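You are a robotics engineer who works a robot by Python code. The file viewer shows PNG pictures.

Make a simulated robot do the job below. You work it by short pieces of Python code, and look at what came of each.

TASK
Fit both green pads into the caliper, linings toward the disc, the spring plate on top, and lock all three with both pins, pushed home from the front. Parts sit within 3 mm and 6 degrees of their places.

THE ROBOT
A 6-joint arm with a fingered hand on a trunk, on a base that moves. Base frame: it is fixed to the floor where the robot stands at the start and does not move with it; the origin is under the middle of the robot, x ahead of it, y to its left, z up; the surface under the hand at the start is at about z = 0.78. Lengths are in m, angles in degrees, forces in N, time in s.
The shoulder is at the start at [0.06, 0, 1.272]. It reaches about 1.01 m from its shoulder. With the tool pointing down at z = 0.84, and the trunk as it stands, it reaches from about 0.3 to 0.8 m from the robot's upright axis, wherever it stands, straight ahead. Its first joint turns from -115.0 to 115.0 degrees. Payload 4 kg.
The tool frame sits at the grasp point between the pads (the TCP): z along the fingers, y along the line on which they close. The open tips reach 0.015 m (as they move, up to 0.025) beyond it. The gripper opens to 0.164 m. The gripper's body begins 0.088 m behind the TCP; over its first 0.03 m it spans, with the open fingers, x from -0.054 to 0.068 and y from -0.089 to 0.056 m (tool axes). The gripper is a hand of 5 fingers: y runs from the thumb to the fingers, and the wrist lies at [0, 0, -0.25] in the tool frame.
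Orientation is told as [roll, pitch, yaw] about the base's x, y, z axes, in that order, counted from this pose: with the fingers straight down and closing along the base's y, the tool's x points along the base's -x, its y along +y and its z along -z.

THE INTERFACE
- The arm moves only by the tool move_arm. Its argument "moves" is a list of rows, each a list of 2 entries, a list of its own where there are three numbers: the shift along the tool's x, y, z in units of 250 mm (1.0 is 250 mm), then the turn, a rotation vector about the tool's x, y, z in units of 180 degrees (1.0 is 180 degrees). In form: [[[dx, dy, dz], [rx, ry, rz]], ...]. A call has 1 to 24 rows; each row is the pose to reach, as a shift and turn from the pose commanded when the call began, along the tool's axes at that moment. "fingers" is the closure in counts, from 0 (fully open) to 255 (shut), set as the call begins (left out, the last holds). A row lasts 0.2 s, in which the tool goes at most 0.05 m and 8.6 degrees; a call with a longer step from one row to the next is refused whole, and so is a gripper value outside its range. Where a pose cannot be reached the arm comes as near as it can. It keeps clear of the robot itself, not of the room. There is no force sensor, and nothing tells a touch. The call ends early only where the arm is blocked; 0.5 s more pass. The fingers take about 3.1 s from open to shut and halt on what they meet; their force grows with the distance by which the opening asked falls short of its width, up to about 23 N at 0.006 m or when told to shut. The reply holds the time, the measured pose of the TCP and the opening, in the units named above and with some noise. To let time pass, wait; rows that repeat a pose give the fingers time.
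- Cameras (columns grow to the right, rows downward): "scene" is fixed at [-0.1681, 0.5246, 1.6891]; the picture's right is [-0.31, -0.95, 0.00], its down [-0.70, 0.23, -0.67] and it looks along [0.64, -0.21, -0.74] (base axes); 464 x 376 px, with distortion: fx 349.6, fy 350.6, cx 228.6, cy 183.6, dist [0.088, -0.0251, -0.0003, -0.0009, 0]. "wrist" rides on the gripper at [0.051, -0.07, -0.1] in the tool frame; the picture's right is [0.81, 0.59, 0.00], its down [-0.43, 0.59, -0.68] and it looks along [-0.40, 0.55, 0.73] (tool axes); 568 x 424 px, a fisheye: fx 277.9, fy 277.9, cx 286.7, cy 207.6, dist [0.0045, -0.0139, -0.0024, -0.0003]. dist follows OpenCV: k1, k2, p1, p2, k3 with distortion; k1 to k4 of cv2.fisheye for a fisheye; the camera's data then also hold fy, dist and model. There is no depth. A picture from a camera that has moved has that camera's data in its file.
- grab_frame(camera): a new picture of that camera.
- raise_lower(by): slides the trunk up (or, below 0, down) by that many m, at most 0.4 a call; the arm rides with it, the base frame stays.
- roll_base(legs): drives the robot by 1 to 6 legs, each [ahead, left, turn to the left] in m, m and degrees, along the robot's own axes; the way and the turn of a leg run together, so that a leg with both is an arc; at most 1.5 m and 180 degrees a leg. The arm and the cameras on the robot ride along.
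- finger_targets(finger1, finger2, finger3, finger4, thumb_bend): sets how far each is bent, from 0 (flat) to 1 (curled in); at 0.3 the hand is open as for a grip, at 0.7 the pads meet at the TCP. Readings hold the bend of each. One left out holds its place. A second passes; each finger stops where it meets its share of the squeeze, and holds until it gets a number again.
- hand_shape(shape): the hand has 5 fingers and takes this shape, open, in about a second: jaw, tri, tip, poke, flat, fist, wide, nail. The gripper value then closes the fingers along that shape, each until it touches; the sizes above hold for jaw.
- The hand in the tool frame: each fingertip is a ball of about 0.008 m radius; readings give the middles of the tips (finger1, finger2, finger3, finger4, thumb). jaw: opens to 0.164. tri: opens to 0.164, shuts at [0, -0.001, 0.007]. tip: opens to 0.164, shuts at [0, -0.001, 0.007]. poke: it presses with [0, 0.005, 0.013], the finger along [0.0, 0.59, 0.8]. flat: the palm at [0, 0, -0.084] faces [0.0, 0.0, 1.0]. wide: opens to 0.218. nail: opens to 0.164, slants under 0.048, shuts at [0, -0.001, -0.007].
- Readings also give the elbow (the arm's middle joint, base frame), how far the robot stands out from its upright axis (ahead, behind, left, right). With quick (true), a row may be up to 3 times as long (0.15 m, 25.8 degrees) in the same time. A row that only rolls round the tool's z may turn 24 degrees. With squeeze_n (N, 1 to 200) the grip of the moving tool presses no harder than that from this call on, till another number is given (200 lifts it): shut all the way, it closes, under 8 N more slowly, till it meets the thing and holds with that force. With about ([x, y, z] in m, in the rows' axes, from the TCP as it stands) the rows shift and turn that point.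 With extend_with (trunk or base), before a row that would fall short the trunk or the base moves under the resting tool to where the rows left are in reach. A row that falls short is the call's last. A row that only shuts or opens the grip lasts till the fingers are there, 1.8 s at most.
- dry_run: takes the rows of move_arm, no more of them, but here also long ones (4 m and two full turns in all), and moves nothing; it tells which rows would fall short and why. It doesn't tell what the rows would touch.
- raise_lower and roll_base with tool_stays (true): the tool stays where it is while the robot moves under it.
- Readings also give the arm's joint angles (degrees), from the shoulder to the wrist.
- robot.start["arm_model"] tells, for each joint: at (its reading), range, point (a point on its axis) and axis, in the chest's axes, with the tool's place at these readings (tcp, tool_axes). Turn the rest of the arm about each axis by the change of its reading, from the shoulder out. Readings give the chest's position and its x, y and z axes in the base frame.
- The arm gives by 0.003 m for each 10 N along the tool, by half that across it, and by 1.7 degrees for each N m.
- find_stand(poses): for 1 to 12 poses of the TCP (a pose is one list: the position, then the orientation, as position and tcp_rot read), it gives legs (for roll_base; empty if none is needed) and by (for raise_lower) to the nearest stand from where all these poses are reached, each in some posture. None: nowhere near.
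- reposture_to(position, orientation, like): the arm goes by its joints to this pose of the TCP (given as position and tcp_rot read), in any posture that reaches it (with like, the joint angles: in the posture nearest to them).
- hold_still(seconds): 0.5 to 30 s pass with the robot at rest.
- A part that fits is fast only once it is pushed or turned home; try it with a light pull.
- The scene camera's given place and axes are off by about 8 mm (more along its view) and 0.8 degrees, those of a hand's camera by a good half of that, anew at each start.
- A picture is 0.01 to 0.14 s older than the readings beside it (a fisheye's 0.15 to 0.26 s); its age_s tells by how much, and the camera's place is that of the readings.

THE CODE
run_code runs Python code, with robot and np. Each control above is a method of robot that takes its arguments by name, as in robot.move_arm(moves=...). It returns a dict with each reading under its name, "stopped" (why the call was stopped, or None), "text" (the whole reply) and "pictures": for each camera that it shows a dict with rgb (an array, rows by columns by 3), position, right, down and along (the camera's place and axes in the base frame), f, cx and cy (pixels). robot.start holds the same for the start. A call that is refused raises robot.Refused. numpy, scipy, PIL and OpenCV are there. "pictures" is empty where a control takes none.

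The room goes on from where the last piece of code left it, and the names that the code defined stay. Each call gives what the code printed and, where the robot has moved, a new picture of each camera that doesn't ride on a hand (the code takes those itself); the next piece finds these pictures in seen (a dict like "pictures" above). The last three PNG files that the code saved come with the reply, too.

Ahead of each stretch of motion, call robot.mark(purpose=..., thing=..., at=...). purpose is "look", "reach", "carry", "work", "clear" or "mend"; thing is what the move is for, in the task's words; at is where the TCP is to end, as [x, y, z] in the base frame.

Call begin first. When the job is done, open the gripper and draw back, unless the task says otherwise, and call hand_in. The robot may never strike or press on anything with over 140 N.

Request:
begin()

```text
The code runs in /workdir/runs/start0.
t: 0.0
position: [0.4758, 0.2076, 1.1903]
tcp_rot: [-0.1, 0.1, -0.1]
grip_width: 0.1639
shape: jaw
bend: [0.3, 0.3, 0.3, 0.3, 0.3]
fingertips: [[0.0851, -0.0281, 0.0077], [0.0526, 0.0734, 0.0066], [-0.0534, 0.0733, 0.0075], [-0.0851, -0.0279, 0.0073], [0.0004, -0.0905, 0.0071]]
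joint angles: [-26.3, 9.4, 0.0, 111.4, 0.0, 59.3, -63.7]
elbow: [0.145, 0.0435, 1.615]
trunk travel left (down, up): [-0.8, 0.19]
robot x, y, heading: [0.0008, 0.0013, 0.1]
stands out: [0.573, 0.308, 0.308, 0.308]
chest position: [0.0012, 0.0024, 1.2718]
chest axes: [[1.0, 0.0, -0.001], [0.0, 1.0, -0.0015], [0.001, 0.0015, 1.0]]
at 0 s; pictures: scene
```

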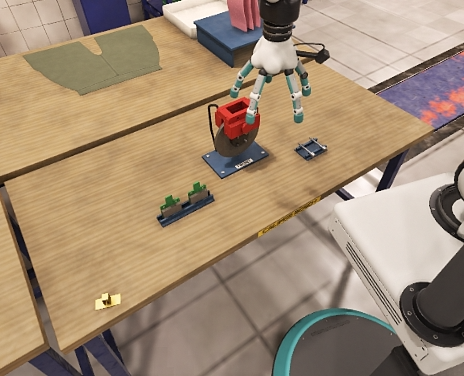

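```python
import numpy as np, cv2, json
from PIL import Image
print({k:v for k,v in robot.start.items() if k not in('pictures',)})
s=robot.grab_frame(camera='scene'); w=robot.grab_frame(camera='wrist')
print(s.keys()); 
ps=s['pictures']['scene']; pw=w['pictures']['wrist']
print({k:v for k,v in ps.items() if k!='rgb'});print({k:v for k,v in pw.items() if k!='rgb'})
Image.fromarray(ps['rgb']).resize((464*3,376*3),Image.BICUBIC).save('s.png')
Image.fromarray(pw['rgb']).resize((568*2,424*2),Image.BICUBIC).save('w.png')
```

```text
{'stopped': None, 'text': 't: 0.0\nposition: [0.4758, 0.2076, 1.1903]\ntcp_rot: [-0.1, 0.1, -0.1]\ngrip_width: 0.1639\nshape: jaw\nbend: [0.3, 0.3, 0.3, 0.3, 0.3]\nfingertips: [[0.0851, -0.0281, 0.0077], [0.0526, 0.0734, 0.0066], [-0.0534, 0.0733, 0.0075], [-0.0851, -0.0279, 0.0073], [0.0004, -0.0905, 0.0071]]\njoint angles: [-26.3, 9.4, 0.0, 111.4, 0.0, 59.3, -63.7]\nelbow: [0.145, 0.0435, 1.615]\ntrunk travel left (down, up): [-0.8, 0.19]\nrobot x, y, heading: [0.0008, 0.0013, 0.1]\nstands out: [0.573, 0.308, 0.308, 0.308]\nchest position: [0.0012, 0.0024, 1.2718]\nchest axes: [[1.0, 0.0, -0.001], [0.0, 1.0, -0.0015], [0.001, 0.0015, 1.0]]', 't': 0.0, 'position': [0.4758, 0.2076, 1.1903], 'tcp_rot': [-0.1, 0.1, -0.1], 'grip_width': 0.1639, 'shape': 'jaw', 'bend': [0.3, 0.3, 0.3, 0.3, 0.3], 'fingertips': [[0.0851, -0.0281, 0.0077], [0.0526, 0.0734, 0.0066], [-0.0534, 0.0733, 0.0075], [-0.0851, -0.0279, 0.0073], [0.0004, -0.0905, 0.0071]], 'joint angles': [-26.3, 9.4, 0.0, 111.4, 0.0, 59.3, -63.7], 'elbow': [0.145, 0.0435, 1.615], 'trunk travel left (down, up)': [-0.8, 0.19], 'robot x, y, heading': [0.0008, 0.0013, 0.1], 'stands out': [0.573, 0.308, 0.308, 0.308], 'chest position': [0.0012, 0.0024, 1.2718], 'chest axes': [[1.0, 0.0, -0.001], [0.0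, 1.0, -0.0015], [0.001, 0.0015, 1.0]], 'arm_model': {'at': [-26.3, 9.36, 0.0, 111.35, 0.03, 59.27, -63.73], 'range': [[-112.0, 112.0], [-18.0, 155.0], [0.0, 0.0], [2.0, 147.0], [-164.0, 164.0], [-81.0, 81.0], [-172.0, 172.0]], 'point': [[0.0589, -0.0018, -0.0996], [0.0588, -0.0019, 0.0004], [0.0741, 0.0056, 0.1048], [0.1444, 0.04, 0.3423], [0.262, 0.0982, 0.3099], [0.474, 0.2031, 0.1698], [0.474, 0.2032, 0.0998]], 'axis': [[0.001, 0.0015, -1.0], [-0.443, 0.8965, 0.0009], [0.0, 0.0, 0.0], [-0.443, 0.8965, 0.0009], [0.7712, 0.3816, -0.5094], [-0.4428, 0.8966, 0.0014], [0.001, 0.0021, -1.0]], 'slides': [False, False, False, False, False, False, False], 'tcp': [0.4742, 0.2036, -0.0802], 'tool_axes': [[-1.0, -0.0001, -0.001], [-0.0001, 1.0, 0.0021], [0.001, 0.0021, -1.0]]}}
dict_keys(['stopped', 'text', 'taken', 'pictures'])
{'position': array([-0.1681,  0.5246,  1.6891]), 'right': array([-0.3109, -0.9504,  0.    ]), 'down': array([-0.7033,  0.2301, -0.6726]), 'along': array([ 0.6392, -0.2091, -0.74  ]), 'f': 349.6, 'cx': 228.6, 'cy': 183.6, 'fy': 350.6, 'dist': array([ 0.088 , -0.0251, -0.0003, -0.0009,  0.    ]), 'model': 'radial', 'age_s': 0.036}
{'position': array([0.4261, 0.1374, 1.2896]), 'right': array([-8.097e-01,  5.869e-01,  7.000e-04]), 'down': array([0.4329, 0.5964, 0.6759]), 'along': array([ 0.3963,  0.5476, -0.737 ]), 'f': 277.9, 'cx': 286.7, 'cy': 207.6, 'fy': 277.9, 'dist': array([ 0.0045, -0.0139, -0.0024, -0.0003]), 'model': 'fisheye', 'age_s': 0.208}
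at 0 s; pictures: s.png, w.png
```

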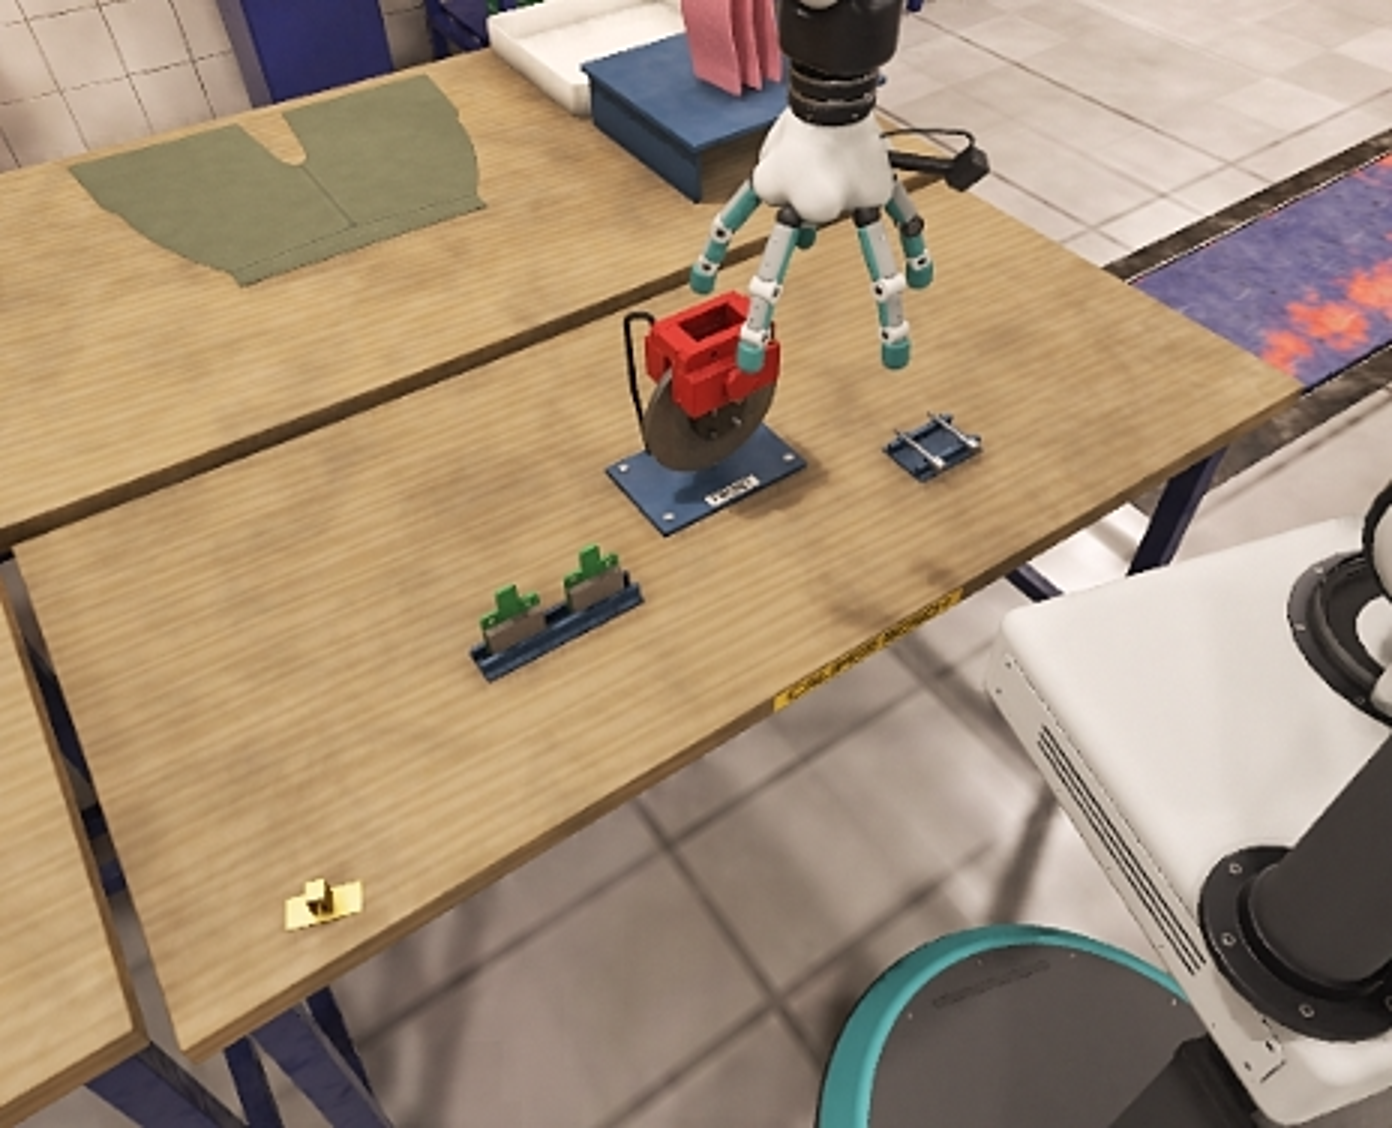

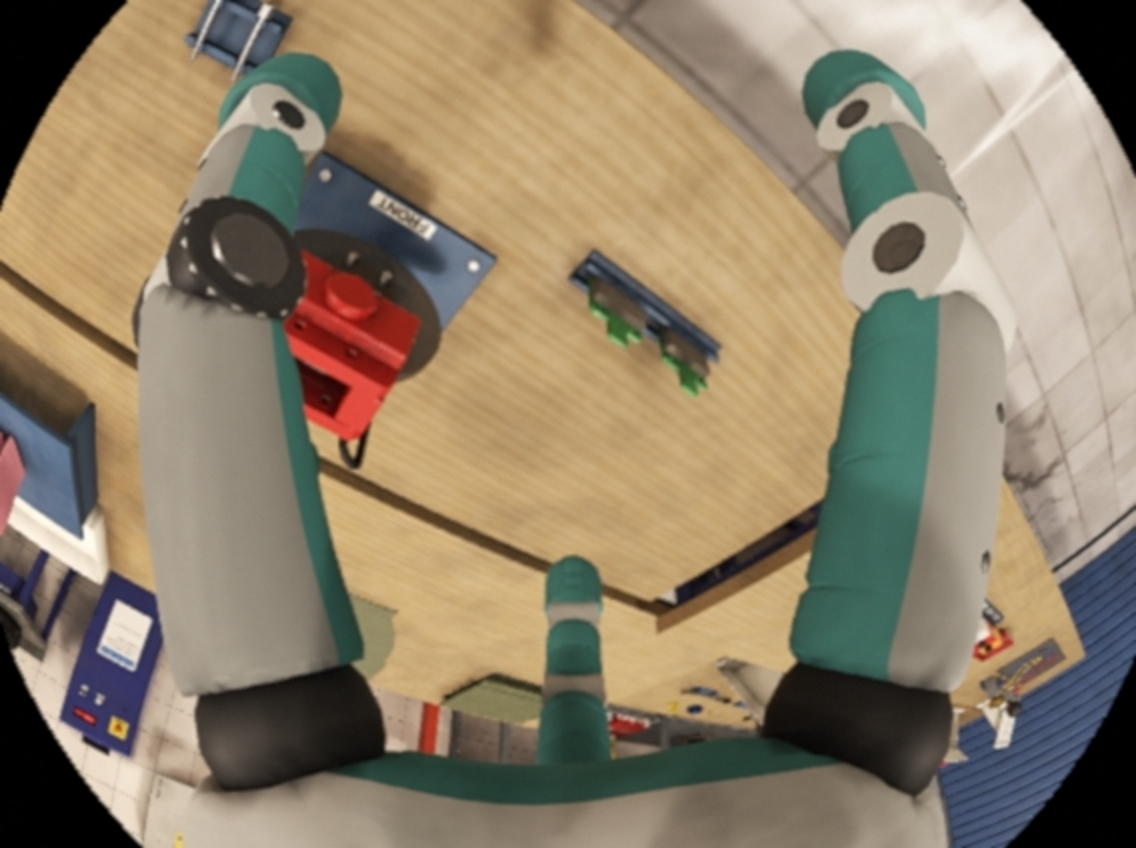

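```python
from scipy.spatial.transform import Rotation as Rot
def camR(p): return np.array([p['right'],p['down'],p['along']],float)  # rows
def proj(p,X):
    X=np.atleast_2d(np.asarray(X,float)); c=(X-np.array(p['position']))@camR(p).T
    d=np.array(p['dist'])
    if p['model']=='fisheye':
        r=np.hypot(c[:,0],c[:,1]); th=np.arctan2(r,c[:,2])
        td=th*(1+d[0]*th**2+d[1]*th**4+d[2]*th**6+d[3]*th**8)
        s=td/np.maximum(r,1e-12); x=c[:,0]*s;y=c[:,1]*s
    else:
        a=c[:,0]/c[:,2];b=c[:,1]/c[:,2];r2=a*a+b*b
        k=1+d[0]*r2+d[1]*r2**2+d[4]*r2**3
        x=a*k+2*d[2]*a*b+d[3]*(r2+2*a*a);y=b*k+d[2]*(r2+2*b*b)+2*d[3]*a*b
    return np.stack([p['f']*x+p['cx'],p['fy']*y+p['cy']],1)
def ray(p,uv):
    uv=np.atleast_2d(np.asarray(uv,float)); d=np.array(p['dist'])
    x=(uv[:,0]-p['cx'])/p['f'];y=(uv[:,1]-p['cy'])/p['fy']
    if p['model']=='fisheye':
        td=np.hypot(x,y);th=td.copy()
        for i in range(30): th=td/(1+d[0]*th**2+d[1]*th**4+d[2]*th**6+d[3]*th**8)
        s=np.sin(th)/np.maximum(td,1e-12);c=np.stack([x*s,y*s,np.cos(th)],1)
    else:
        a,b=x.copy(),y.copy()
        for i in range(30):
            r2=a*a+b*b;k=1+d[0]*r2+d[1]*r2**2+d[4]*r2**3
            a,b=(x-2*d[2]*a*b-d[3]*(r2+2*a*a))/k,(y-d[2]*(r2+2*b*b)-2*d[3]*a*b)/k
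        c=np.stack([a,b,np.ones_like(a)],1);c/=np.linalg.norm(c,axis=1)[:,None]
    return c@camR(p)
def onz(p,uv,z):
    r=ray(p,uv);o=np.array(p['position']);return o+r*((z-o[2])/r[:,2])[:,None]
def tri(obs):
    A=np.zeros((3,3));b=np.zeros(3)
    for p,uv in obs:
        r=ray(p,uv)[0];M=np.eye(3)-np.outer(r,r);A+=M;b+=M@np.array(p['position'])
    X=np.linalg.solve(A,b)
    return X,[np.round(proj(p,X)[0]-np.array(uv),1) for p,uv in obs]
def grab(cam,n=6):
    L=[robot.grab_frame(camera=cam)['pictures'][cam] for i in range(n)]
    p=dict(L[-1]);p['rgb']=np.mean([l['rgb'].astype(np.float32) for l in L],0)
    for k in('position','right','down','along'):p[k]=np.mean([np.array(l[k]) for l in L],0)
    return p
def crop(p,x0,y0,x1,y1,sc=8,name=None,grid=10,pts=None,gamma=1.0):
    im=np.clip(p['rgb'],0,255).astype(np.float32)
    M=np.array([[sc,0,-sc*x0],[0,sc,-sc*y0]],float)
    o=cv2.warpAffine(im,M,(int((x1-x0)*sc),int((y1-y0)*sc)),flags=cv2.INTER_CUBIC)
    o=(255*(np.clip(o,0,255)/255)**gamma).astype(np.uint8).copy()
    if grid:
        for x in range(int(np.ceil(x0/grid))*grid,int(x1),grid):
            cv2.line(o,(int((x-x0)*sc),0),(int((x-x0)*sc),8),(255,255,0),1);cv2.putText(o,str(x),(int((x-x0)*sc)-10,20),0,0.4,(255,255,0),1)
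        for y in range(int(np.ceil(y0/grid))*grid,int(y1),grid):
            cv2.line(o,(0,int((y-y0)*sc)),(8,int((y-y0)*sc)),(255,255,0),1);cv2.putText(o,str(y),(10,int((y-y0)*sc)+4),0,0.4,(255,255,0),1)
    if pts is not None:
        for u,v in pts: cv2.drawMarker(o,(int(round((u-x0)*sc)),int(round((v-y0)*sc))),(0,255,255),cv2.MARKER_CROSS,9,1)
    if name: Image.fromarray(o).save(name)
    return o
S0=grab('scene',12);W0=grab('wrist',12)
crop(S0,190,85,340,190,9,'a.png');crop(S0,80,165,230,320,8,'b.png');crop(W0,80,0,380,250,4.5,'c.png',grid=20)
for n,uv in dict(pad1=(170,213),pad2=(198,200),plate=(108,302),pins=(311,149),b1=(222,177),b2=(268,154),b3=(202,157),e1=(62,352),e2=(434,130)).items(): print(n,onz(S0,uv,0.78).round(4))
```

```text
pad1 [[0.5539 0.4891 0.78  ]]
pad2 [[0.5785 0.3888 0.78  ]]
plate [[0.3145 0.7028 0.78  ]]
pins [[ 0.6888 -0.0886  0.78  ]]
b1 [[0.6547 0.2803 0.78  ]]
b2 [[0.7146 0.0783 0.78  ]]
b3 [[0.7767 0.321  0.78  ]]
e1 [[0.2253 0.8145 0.78  ]]
e2 [[ 0.6358 -0.5941  0.78  ]]
at 0 s; pictures: a.png, b.png, c.png
```

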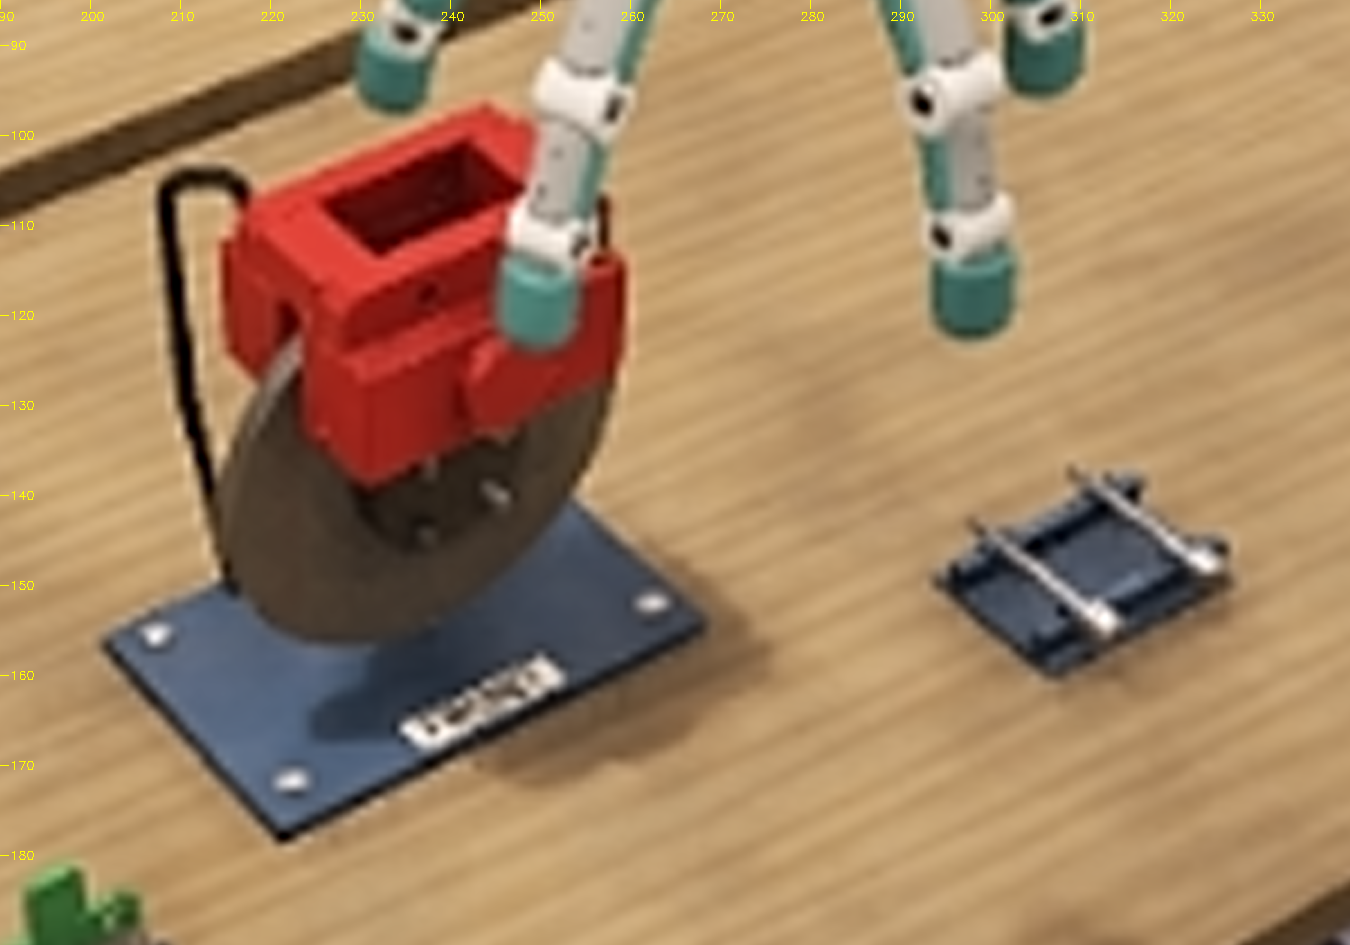

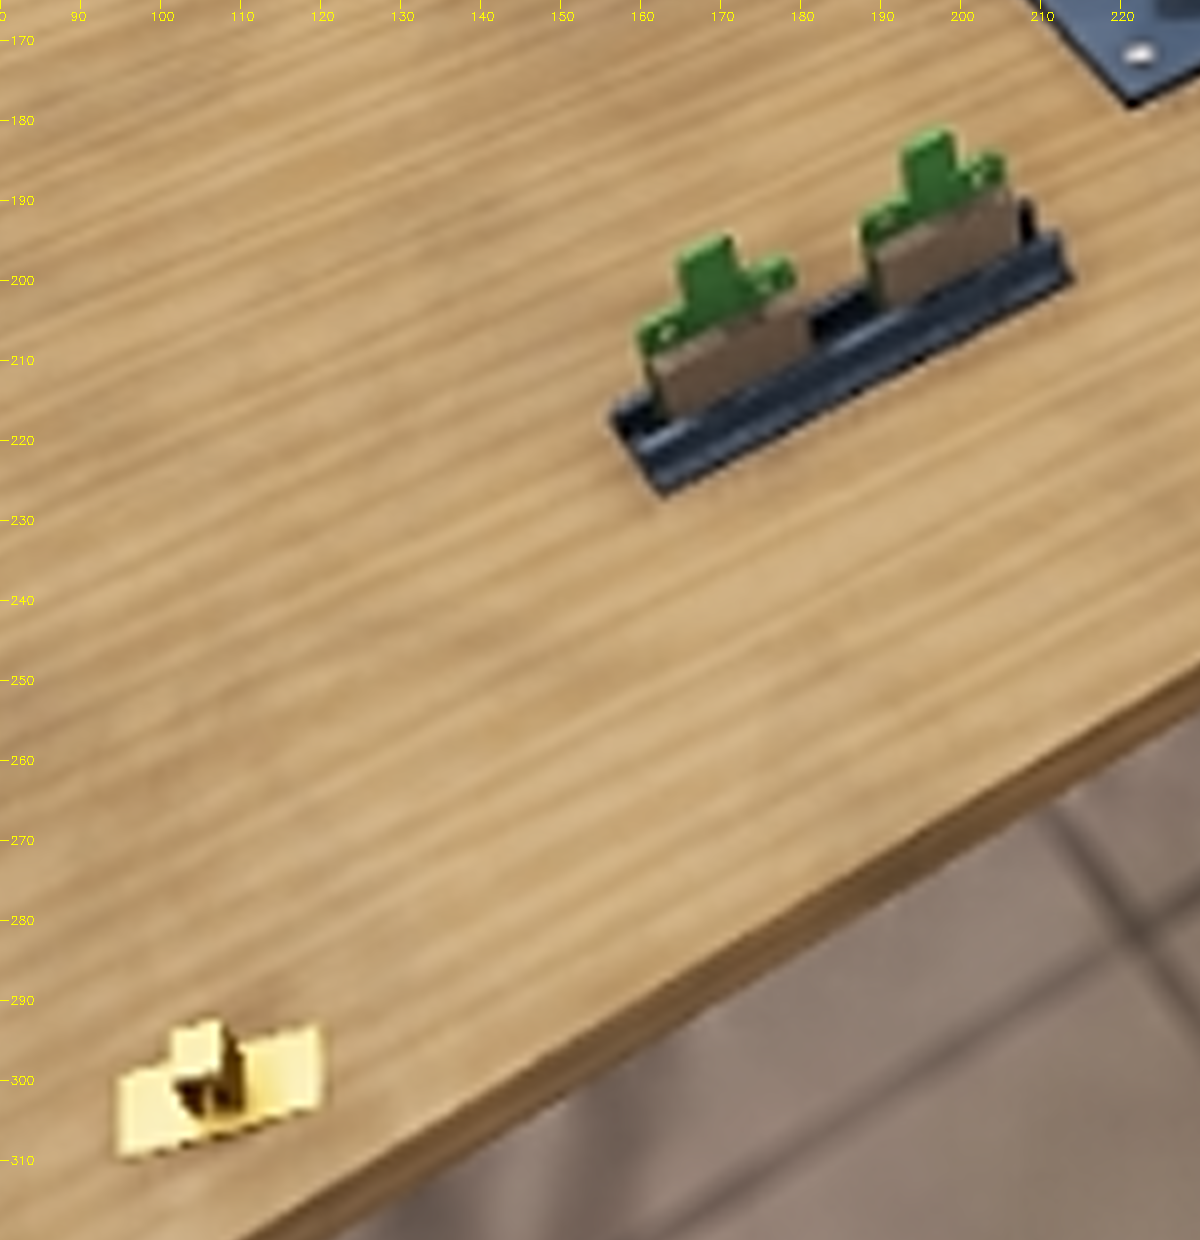

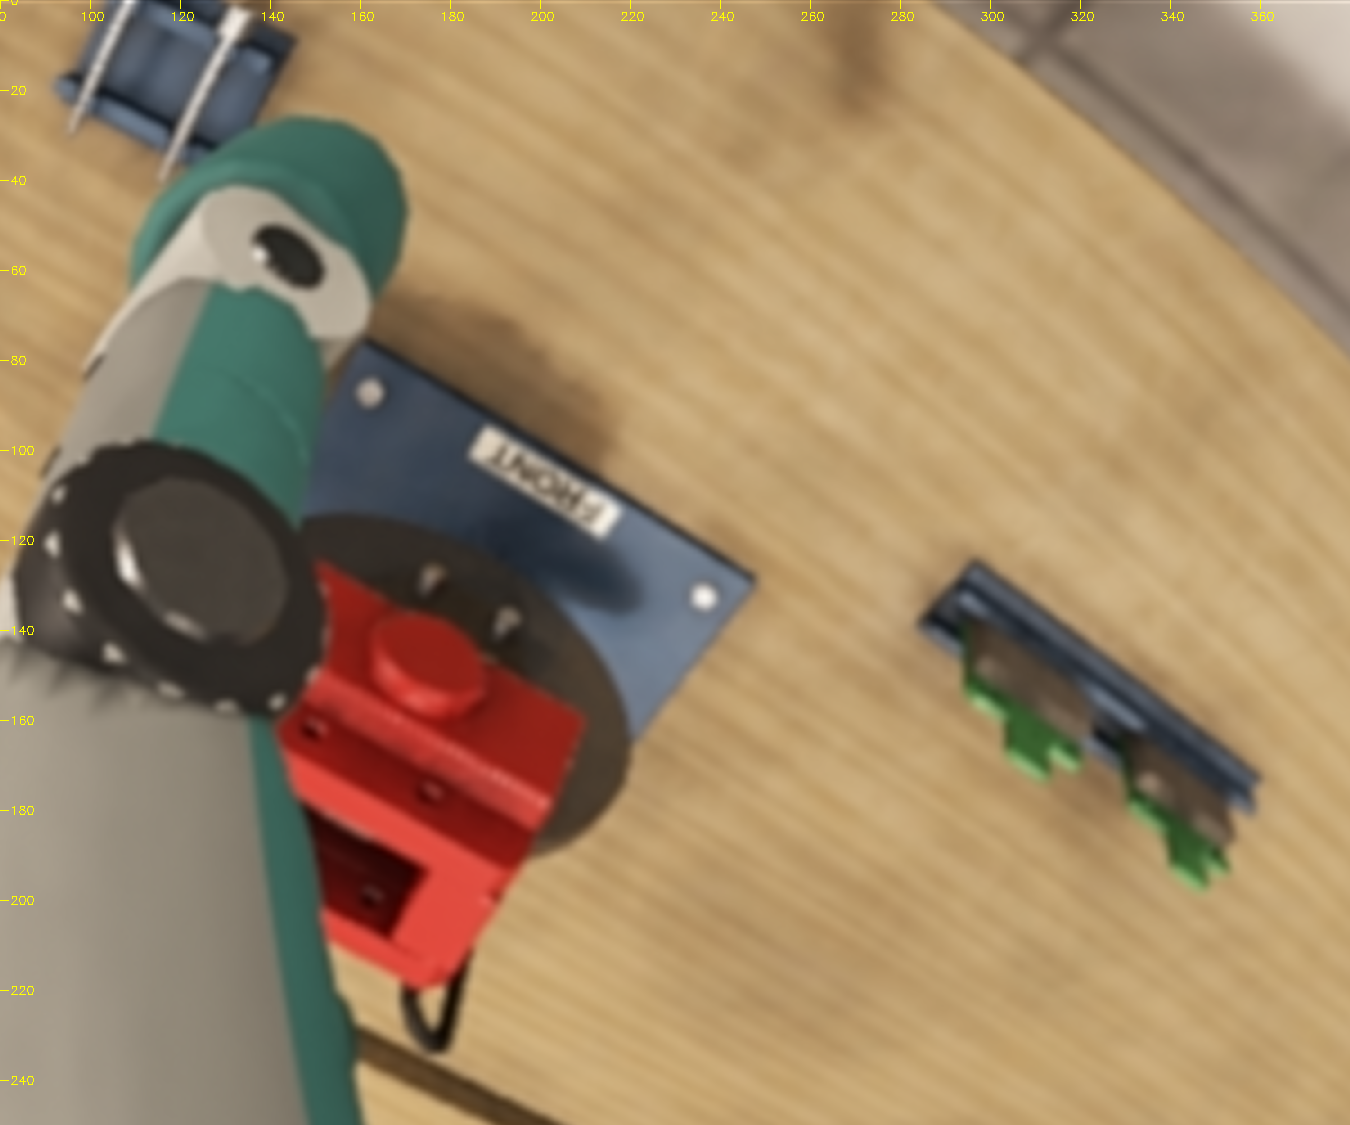

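```python
P=dict(boltL=((222.5,171.8),(236.3,132.5)),boltR=((262.3,152),(162,87)),corner=((221.3,177.5),(247.5,128.5)),
 winNL=((232,113.3),(174.8,193)),winFL=((225.5,107.7),(166.5,208)),holeL=((237.7,117.7),(175.5,176)),
 tab1=((168.3,195.8),(345,194)),tab2=((196,182.5),(308.5,170)),pinLtip=((298,143),(116,39.5)),pinRtip=((309,137.3),(95.5,29.5)),
 lowL=((231,139),(210,160)))
for k,(a,b) in P.items():
    X,e=tri([(S0,a),(W0,b)]);print(k,X.round(4),e)
def ortho(p,c,z,yaw,half=(0.1,0.1),res=0.0005):
    # picture up = +x rotated by yaw, picture left=+y
    nx,ny=int(2*half[0]/res),int(2*half[1]/res)
    a=half[0]-(np.arange(nx)+.5)*res;b=half[1]-(np.arange(ny)+.5)*res
    A,B=np.meshgrid(a,b,indexing='ij');cs,sn=np.cos(np.radians(yaw)),np.sin(np.radians(yaw))
    X=np.stack([c[0]+A*cs-B*sn,c[1]+A*sn+B*cs,np.full_like(A,z)],-1)
    uv=proj(p,X.reshape(-1,3)).reshape(nx,ny,2).astype(np.float32)
    return np.clip(cv2.remap(p['rgb'].astype(np.float32),uv[...,0],uv[...,1],cv2.INTER_CUBIC),0,255).astype(np.uint8)
Image.fromarray(ortho(S0,(0.55,0.25),0.78,0,(0.45,0.65),0.001)).save('a.png')
```

```text
boltL [0.6485 0.2785 0.8106] [array([0.4, 0.3]), array([-0.1,  0.9])]
boltR [0.6859 0.1148 0.8249] [array([0.4, 0.2]), array([0.1, 0.9])]
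corner [0.6294 0.2882 0.8032] [array([0.6, 0.5]), array([-0.2,  1.4])]
winNL [0.6824 0.2324 1.0198] [array([0.8, 1.5]), array([-1.2,  3.6])]
winFL [0.7177 0.2427 1.0183] [array([0.8, 1.6]), array([-1.4,  3.5])]
holeL [0.6675 0.2178 1.0101] [array([1. , 1.5]), array([-1.2,  4. ])]
tab1 [0.5366 0.483  0.8795] [array([0.8, 0.9]), array([-0.5,  1.7])]
tab2 [0.5621 0.391  0.8825] [array([0.5, 0.5]), array([-0.3,  1.2])]
pinLtip [ 0.6695 -0.0124  0.8482] [array([-0.3, -0.2]), array([ 0.1, -0.7])]
pinRtip [ 0.6815 -0.0602  0.8523] [array([-0.6, -0.2]), array([-0. , -1.2])]
lowL [0.6468 0.2477 0.9511] [array([0.7, 0.7]), array([-0.5,  2.1])]
at 0 s; pictures: a.png
```

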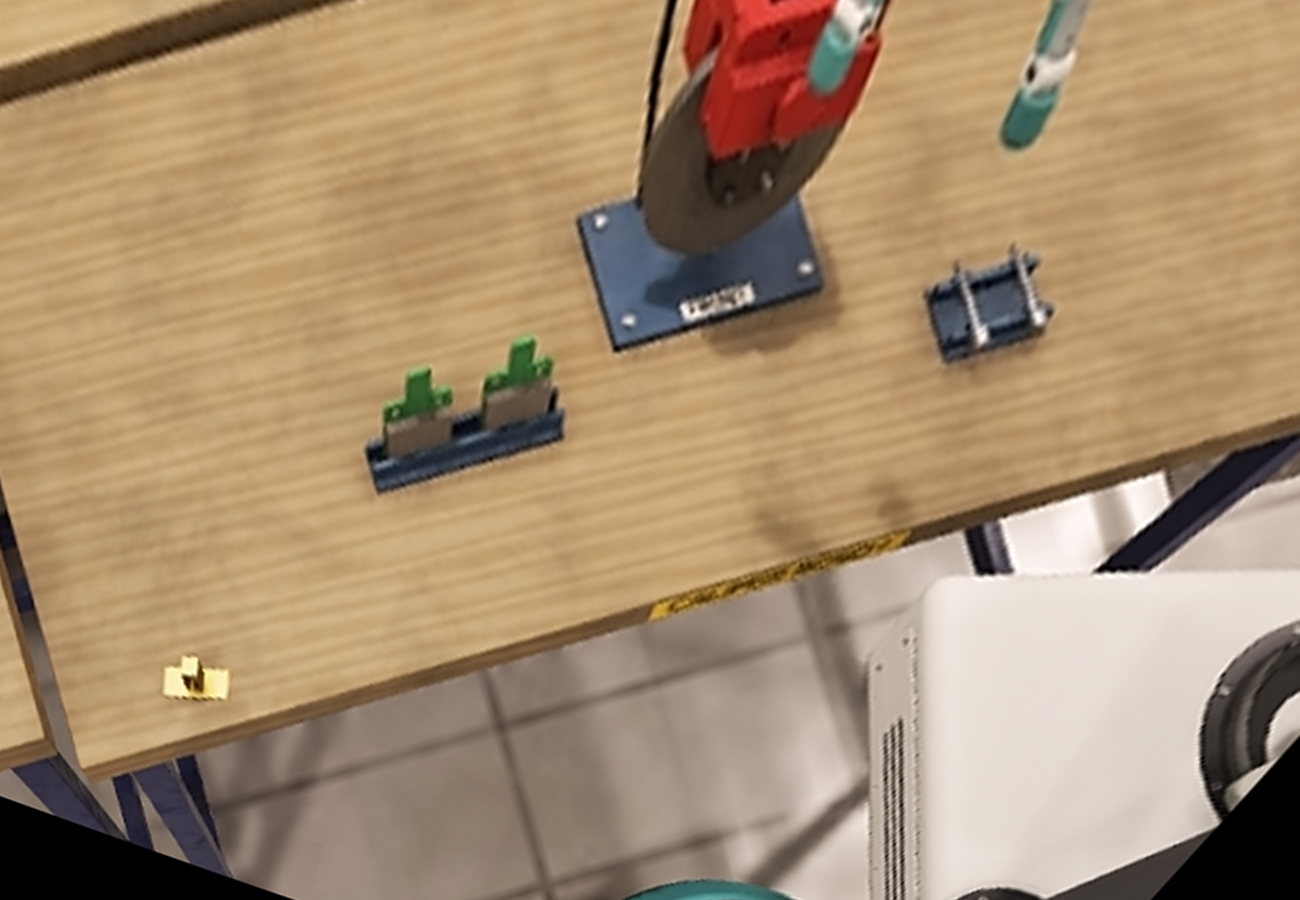

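```python
L=[robot.grab_frame(camera='wrist') for i in range(10)]
print(L[0]['text'],L[0]['taken'])
print(np.array([l['pictures']['wrist']['position'] for l in L]))
print(np.array([l['pictures']['wrist']['along'] for l in L]))
print(np.std([l['pictures']['wrist']['rgb'].astype(float) for l in L],0).mean())
R0=np.diag([-1.,1,-1])
def Rtool(rpy): return Rot.from_euler('xyz',rpy,degrees=True).as_matrix()@R0
ft=np.array(robot.start['fingertips']);Rt=Rtool(robot.start['tcp_rot']);pt=np.array(robot.start['position'])
FT=pt+ft@Rt.T
crop(S0,220,40,340,135,10,'a.png',pts=proj(S0,FT))
crop(W0,0,0,568,424,2.3,'b.png',grid=40,pts=proj(W0,FT))
print(proj(W0,FT))
for pose in ([0.31,0.70,0.80,0,0,0],[0.31,0.70,0.80,0,0,-90],[0.69,-0.06,0.81,0,0,16],[0.70,0.2,1.12,0,0,-74],[0.55,0.48,0.85,0,0,106]):
    print(robot.find_stand(poses=[pose])['text'])
```

```text
taken 
[[0.4261 0.1374 1.2896]
 [0.4261 0.1374 1.2896]
 [0.4261 0.1374 1.2896]
 [0.4261 0.1374 1.2896]
 [0.4261 0.1374 1.2896]
 [0.4261 0.1374 1.2896]
 [0.4261 0.1374 1.2896]
 [0.4261 0.1374 1.2896]
 [0.4261 0.1374 1.2896]
 [0.4261 0.1374 1.2896]]
[[ 0.3963  0.5476 -0.737 ]
 [ 0.3963  0.5476 -0.737 ]
 [ 0.3963  0.5476 -0.737 ]
 [ 0.3963  0.5476 -0.737 ]
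 [ 0.3963  0.5476 -0.737 ]
 [ 0.3963  0.5476 -0.737 ]
 [ 0.3963  0.5476 -0.737 ]
 [ 0.3963  0.5476 -0.737 ]
 [ 0.3963  0.5476 -0.737 ]
 [ 0.3963  0.5476 -0.737 ]]
5.2983266580231785
[[422.3555155   49.28700991]
 [427.43859641 228.5605748 ]
 [287.39560779 286.52395706]
 [148.32583686 226.18529946]
 [153.64134454  46.58516095]]
legs: [[0.15, 0.15, 0.0]]
by: 0.0
legs: [[0.15, 0.15, 0.0]]
by: 0.0
legs: [[0.075, 0.0, 0.0]]
by: 0.0
legs: [[0.075, 0.0, 0.0]]
by: 0.0
legs: [[0.075, 0.075, 0.0]]
by: 0.0
at 0 s; pictures: scene, a.png, b.png
```

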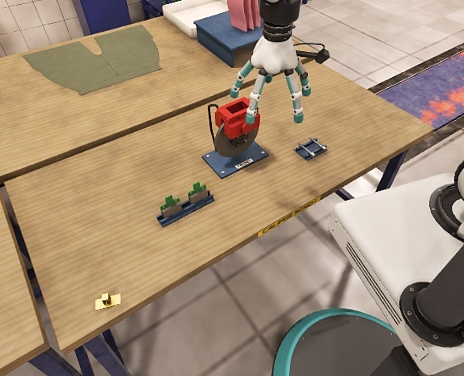

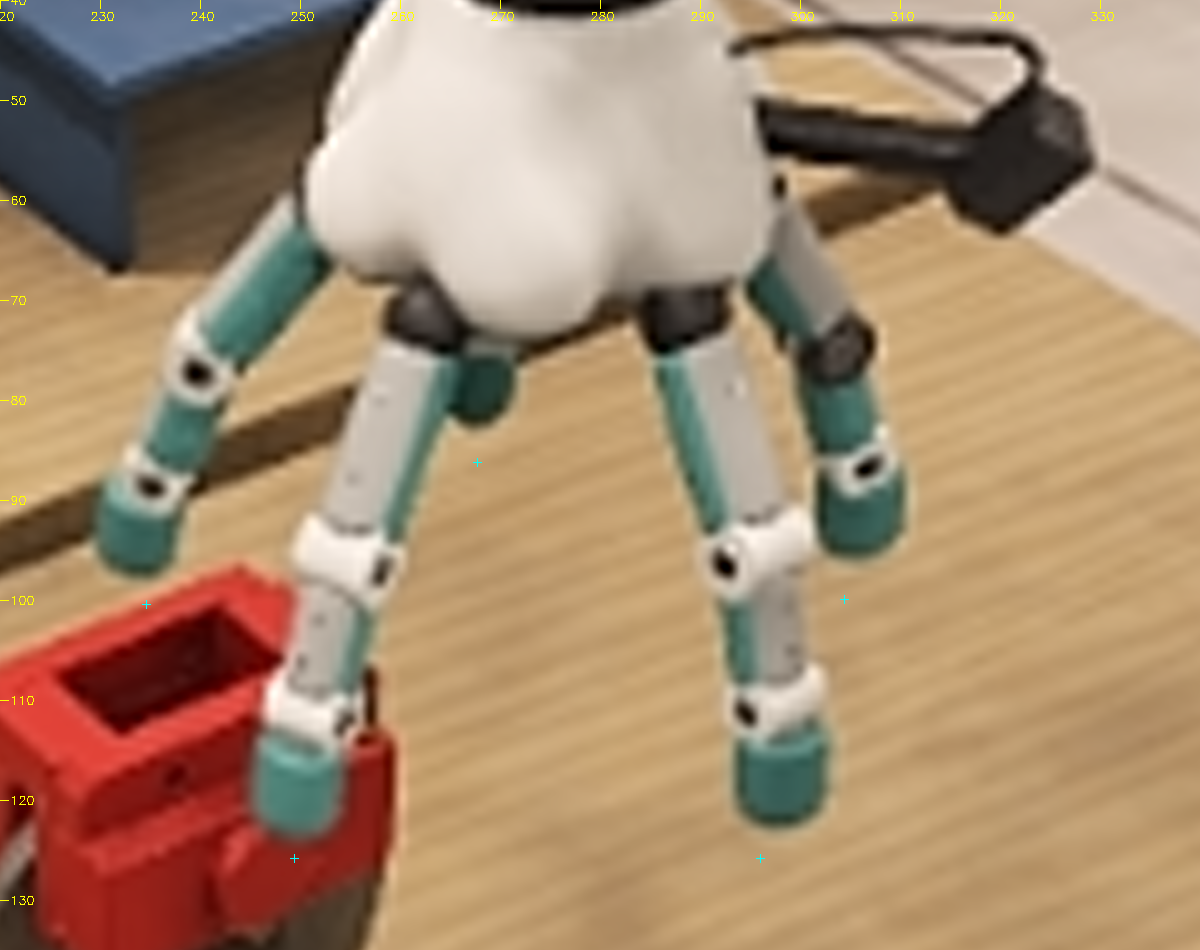

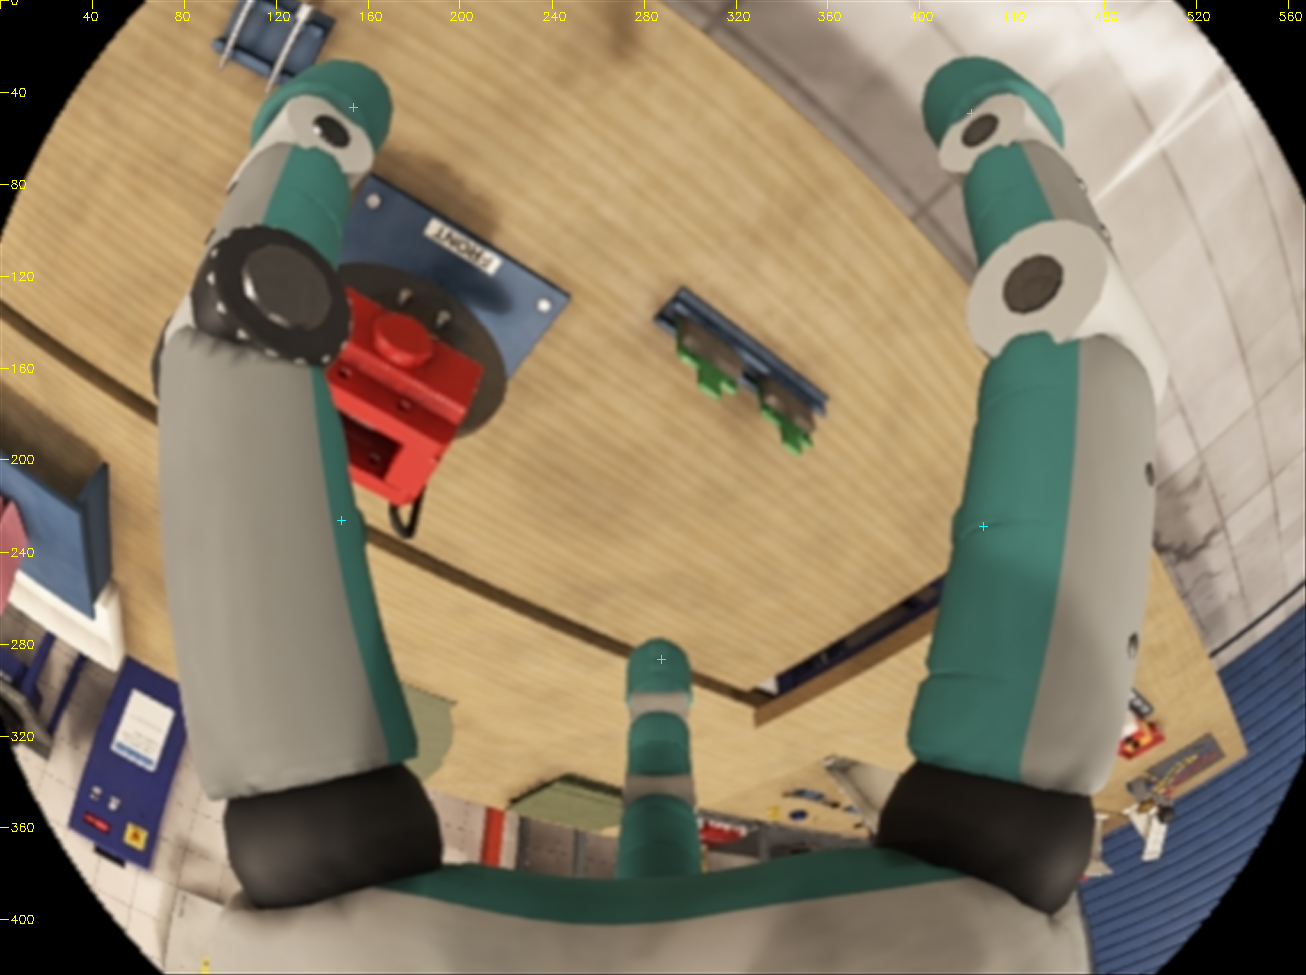

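```python
class St: pass
st=St(); st.p=np.array([0.4755,0.2072,1.190]); st.R=Rtool([0,0,0])
def rows_for(poses,p0=None,Rc=None):
    p0=st.p if p0 is None else p0; Rc=st.R if Rc is None else Rc
    return [[(Rc.T@(np.array(p)-p0)/0.25).tolist(),(Rot.from_matrix(Rc.T@R).as_rotvec()/np.pi).tolist()] for p,R in poses]
for pose in ([0.31,0.70,0.80,0,0,0],[0.31,0.70,0.80,0,0,-90],[0.69,-0.06,0.81,0,0,16],[0.73,0.2,1.12,0,0,-74],[0.73,0.2,1.02,0,0,-74],[0.55,0.48,0.85,0,0,106]):
    r=robot.dry_run(moves=rows_for([(pose[:3],Rtool(pose[3:]))]));print(pose,r['text'])
```

```text
[0.31, 0.7, 0.8, 0, 0, 0] would fall short: row 1 (row 1: the arm is stretched; short by 0.017 m and 0.0 degrees; the last pose is in reach with the trunk moved by -0.05 m; with extend_with the robot looks for a place from which the rows are in reach)
fingertips at the last pose, as now bent (base frame): [[0.225, 0.671, 0.794], [0.257, 0.772, 0.794], [0.363, 0.772, 0.794], [0.395, 0.671, 0.794], [0.31, 0.609, 0.794]]
[0.31, 0.7, 0.8, 0, 0, -90] would fall short: row 1 (row 1: the arm is stretched; short by 0.017 m and 2.0 degrees; the last pose is in reach with the trunk moved by -0.05 m; with extend_with the robot looks for a place from which the rows are in reach)
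fingertips at the last pose, as now bent (base frame): [[0.282, 0.784, 0.794], [0.383, 0.752, 0.794], [0.383, 0.646, 0.794], [0.282, 0.614, 0.794], [0.22, 0.699, 0.794]]
[0.69, -0.06, 0.81, 0, 0, 16] every row is in reach
fingertips at the last pose, as now bent (base frame): [[0.616, -0.112, 0.804], [0.619, -0.006, 0.804], [0.721, 0.024, 0.804], [0.779, -0.065, 0.804], [0.715, -0.148, 0.804]]
[0.73, 0.2, 1.12, 0, 0, -74] every row is in reach
fingertips at the last pose, as now bent (base frame): [[0.679, 0.273, 1.114], [0.785, 0.27, 1.114], [0.815, 0.168, 1.114], [0.726, 0.109, 1.114], [0.643, 0.174, 1.114]]
[0.73, 0.2, 1.02, 0, 0, -74] every row is in reach
fingertips at the last pose, as now bent (base frame): [[0.679, 0.273, 1.014], [0.785, 0.27, 1.014], [0.815, 0.168, 1.014], [0.726, 0.109, 1.014], [0.643, 0.174, 1.014]]
[0.55, 0.48, 0.85, 0, 0, 106] every row is in reach
fingertips at the last pose, as now bent (base frame): [[0.6, 0.405, 0.844], [0.494, 0.408, 0.844], [0.465, 0.51, 0.844], [0.553, 0.568, 0.844], [0.636, 0.504, 0.844]]
at 0 s; pictures: scene
```

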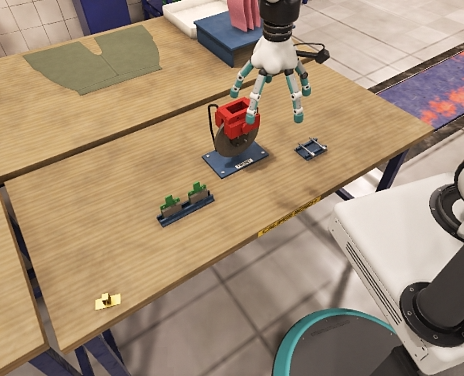

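```python
from scipy.interpolate import CubicSpline
from scipy.spatial.transform import Slerp
st.rpy=np.array([0.,0,0]); LOG=[]
def plan(wps,vmax=0.04,wmax=7.8,nmin=2,ease=True):
    # wps: list of (pos, rpy); smooth curve through them from the commanded pose
    Ps=np.array([np.r_[st.p,st.rpy]]+[np.r_[p,r] for p,r in wps],float)
    seg=np.maximum(np.linalg.norm(np.diff(Ps[:,:3],axis=0),axis=1)/vmax,np.linalg.norm(np.diff(Ps[:,3:],axis=0),axis=1)/wmax)+1e-6
    t=np.r_[0,np.cumsum(seg)]
    from scipy.interpolate import PchipInterpolator
    f=PchipInterpolator(t,Ps) if len(Ps)>2 else (lambda s:Ps[0]+(np.asarray(s)[:,None]/t[-1])*(Ps[1]-Ps[0]))
    D=f(np.linspace(0,t[-1],600))
    c=np.r_[0,np.cumsum(np.maximum(np.linalg.norm(np.diff(D[:,:3],axis=0),axis=1)/vmax,np.linalg.norm(np.diff(D[:,3:],axis=0),axis=1)/wmax)+1e-9)]
    n=max(nmin,int(np.ceil(c[-1])))
    w=np.ones(n)
    if ease and n>=3:
        w=np.ones(n+1);w[0]=0.6;w[-1]=0.4
    s=np.cumsum(w)/w.sum()*c[-1]
    return np.stack([np.interp(s,c,D[:,k]) for k in range(6)],1)
def show(r):
    print({k:r.get(k) for k in('t','position','tcp_rot','grip_width','stopped','joint angles','chest position')})
def go(wps,fingers=None,vmax=0.04,wmax=7.8,nmin=2,dry=False,quiet=False,**kw):
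    Q=plan(wps,vmax,wmax,nmin)
    r=None
    for i in range(0,len(Q),24):
        q=Q[i:i+24]; rows=rows_for([(a[:3],Rtool(a[3:])) for a in q])
        if dry:
            print(robot.dry_run(moves=rows)['text']);continue
        k=dict(kw)
        if fingers is not None:k['fingers']=int(fingers)
        r=robot.move_arm(moves=rows,**k)
        st.p=q[-1,:3].copy();st.rpy=q[-1,3:].copy();st.R=Rtool(st.rpy);st.r=r
        LOG.append((st.p.copy(),st.rpy.copy(),r['position'],r['tcp_rot']))
        if r['stopped']: print('STOPPED',r['text']);break
    if r is not None and not quiet: show(r);print('meas-cmd mm',((np.array(r['position'])-st.p)*1000).round(1))
    return r
V={'w0':W0};SC={'s0':S0};RD={'0':robot.start}
def snap(name,n=8,scene=True):
    for i in range(1): robot.grab_frame(camera='wrist')
    V['w'+name]=grab('wrist',n)
    if scene: SC['s'+name]=grab('scene',n)
    RD[name]=st.r
    V['w'+name]['cmd']=(st.p.copy(),st.rpy.copy())
    return V['w'+name]
robot.mark(purpose='reach',thing='green pad',at=[0.565,0.39,0.87])
r=robot.hand_shape(shape='tri');print(r['text'])
r=go([([0.53,0.31,1.09],[0,0,-50])],fingers=190);print(r['text'])
p=snap('1');print({k:v for k,v in p.items() if k!='rgb'})
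crop(p,0,0,568,424,2.4,'a.png',grid=40)
```

```text
t: 0.9
position: [0.4753, 0.2072, 1.1904]
tcp_rot: [-0.1, 0.1, -0.1]
grip_width: 0.1639
shape: tri
bend: [0.01, 0.3, 0.3, 0.01, 0.28]
fingertips: [[0.1113, -0.0359, -0.0099], [0.0526, 0.0734, 0.0066], [-0.0534, 0.0733, 0.0075], [-0.1106, -0.0364, -0.0098], [0.0004, -0.0905, 0.0071]]
joint angles: [-26.3, 9.3, 0.0, 111.4, 0.0, 59.3, -63.7]
elbow: [0.145, 0.0435, 1.615]
trunk travel left (down, up): [-0.8, 0.19]
robot x, y, heading: [0.0008, 0.0013, 0.1]
stands out: [0.6, 0.308, 0.308, 0.308]
chest position: [0.0012, 0.0024, 1.2718]
chest axes: [[1.0, 0.0, -0.001], [0.0, 1.0, -0.0015], [0.001, 0.0015, 1.0]]
{'t': 3.8, 'position': [0.5299, 0.3088, 1.0908], 'tcp_rot': [-0.2, 0.1, -50.1], 'grip_width': 0.042, 'stopped': None, 'joint angles': [-33.2, 30.8, 0.0, 96.3, 0.1, 52.9, -6.9], 'chest position': [0.0013, 0.0032, 1.2728]}
meas-cmd mm [-0.1 -1.2  0.8]
t: 3.8
position: [0.5299, 0.3088, 1.0908]
tcp_rot: [-0.2, 0.1, -50.1]
grip_width: 0.042
shape: tri
bend: [0.03, 0.65, 0.65, 0.03, 0.6]
fingertips: [[0.1094, -0.0359, -0.0076], [0.0122, 0.0169, 0.0026], [-0.0119, 0.0166, 0.0034], [-0.1103, -0.036, -0.0075], [0.0001, -0.0215, 0.002]]
joint angles: [-33.2, 30.8, 0.0, 96.3, 0.1, 52.9, -6.9]
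elbow: [0.2411, 0.1177, 1.5535]
joints allow a turn about the tool's z of: [180.0, -160.0]
trunk travel left (down, up): [-0.8, 0.19]
robot x, y, heading: [0.0008, 0.0013, 0.1]
stands out: [0.598, 0.308, 0.382, 0.308]
chest position: [0.0013, 0.0032, 1.2728]
chest axes: [[1.0, 0.0, -0.0013], [0.0, 1.0, -0.002], [0.0013, 0.002, 1.0]]
{'position': array([0.4444, 0.3031, 1.1912]), 'right': array([-0.069 ,  0.9977, -0.0013]), 'down': array([0.737 , 0.0518, 0.6739]), 'along': array([ 0.6723,  0.0455, -0.7389]), 'f': 277.9, 'cx': 286.7, 'cy': 207.6, 'fy': 277.9, 'dist': array([ 0.0045, -0.0139, -0.0024, -0.0003]), 'model': 'fisheye', 'age_s': 0.21, 'cmd': (array([0.53, 0.31, 1.09]), array([  0.,   0., -50.]))}
at 4 s; pictures: scene, a.png
```

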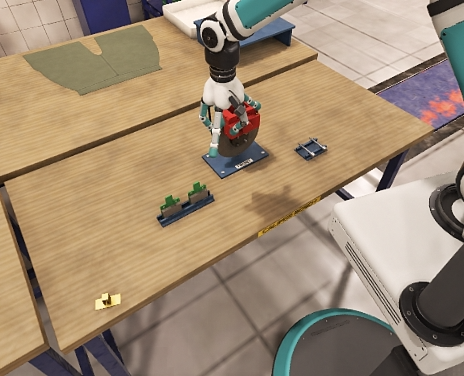

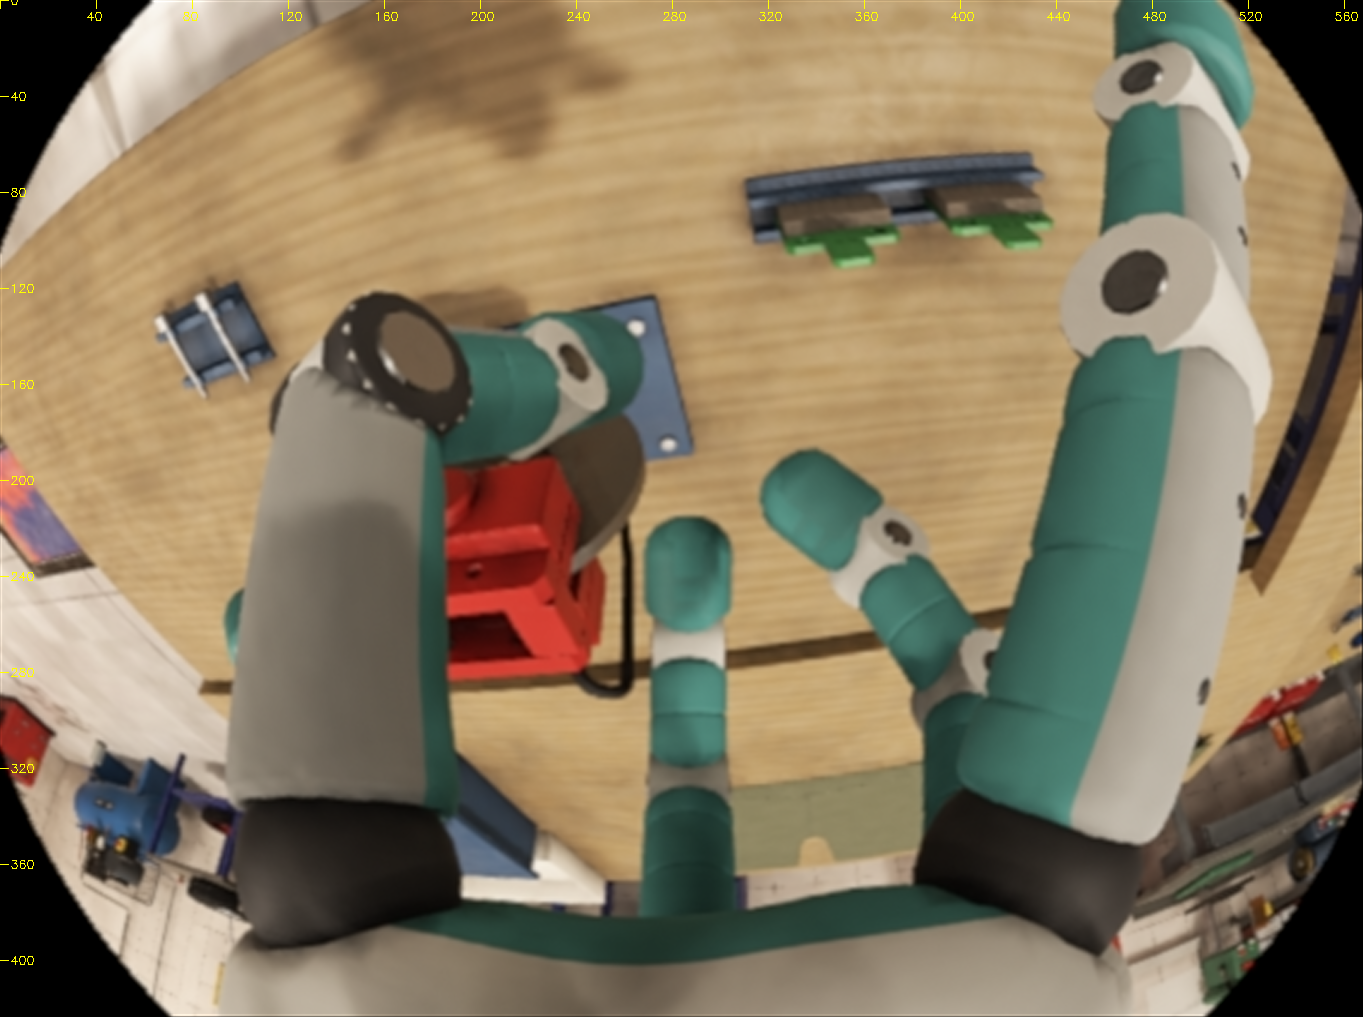

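```python
crop(V['w1'],300,50,450,130,9,'a.png');crop(V['w1'],170,110,310,300,6.5,'b.png');crop(W0,275,115,375,205,11,'c.png')
```

```text
at 4 s; pictures: a.png, b.png, c.png
```

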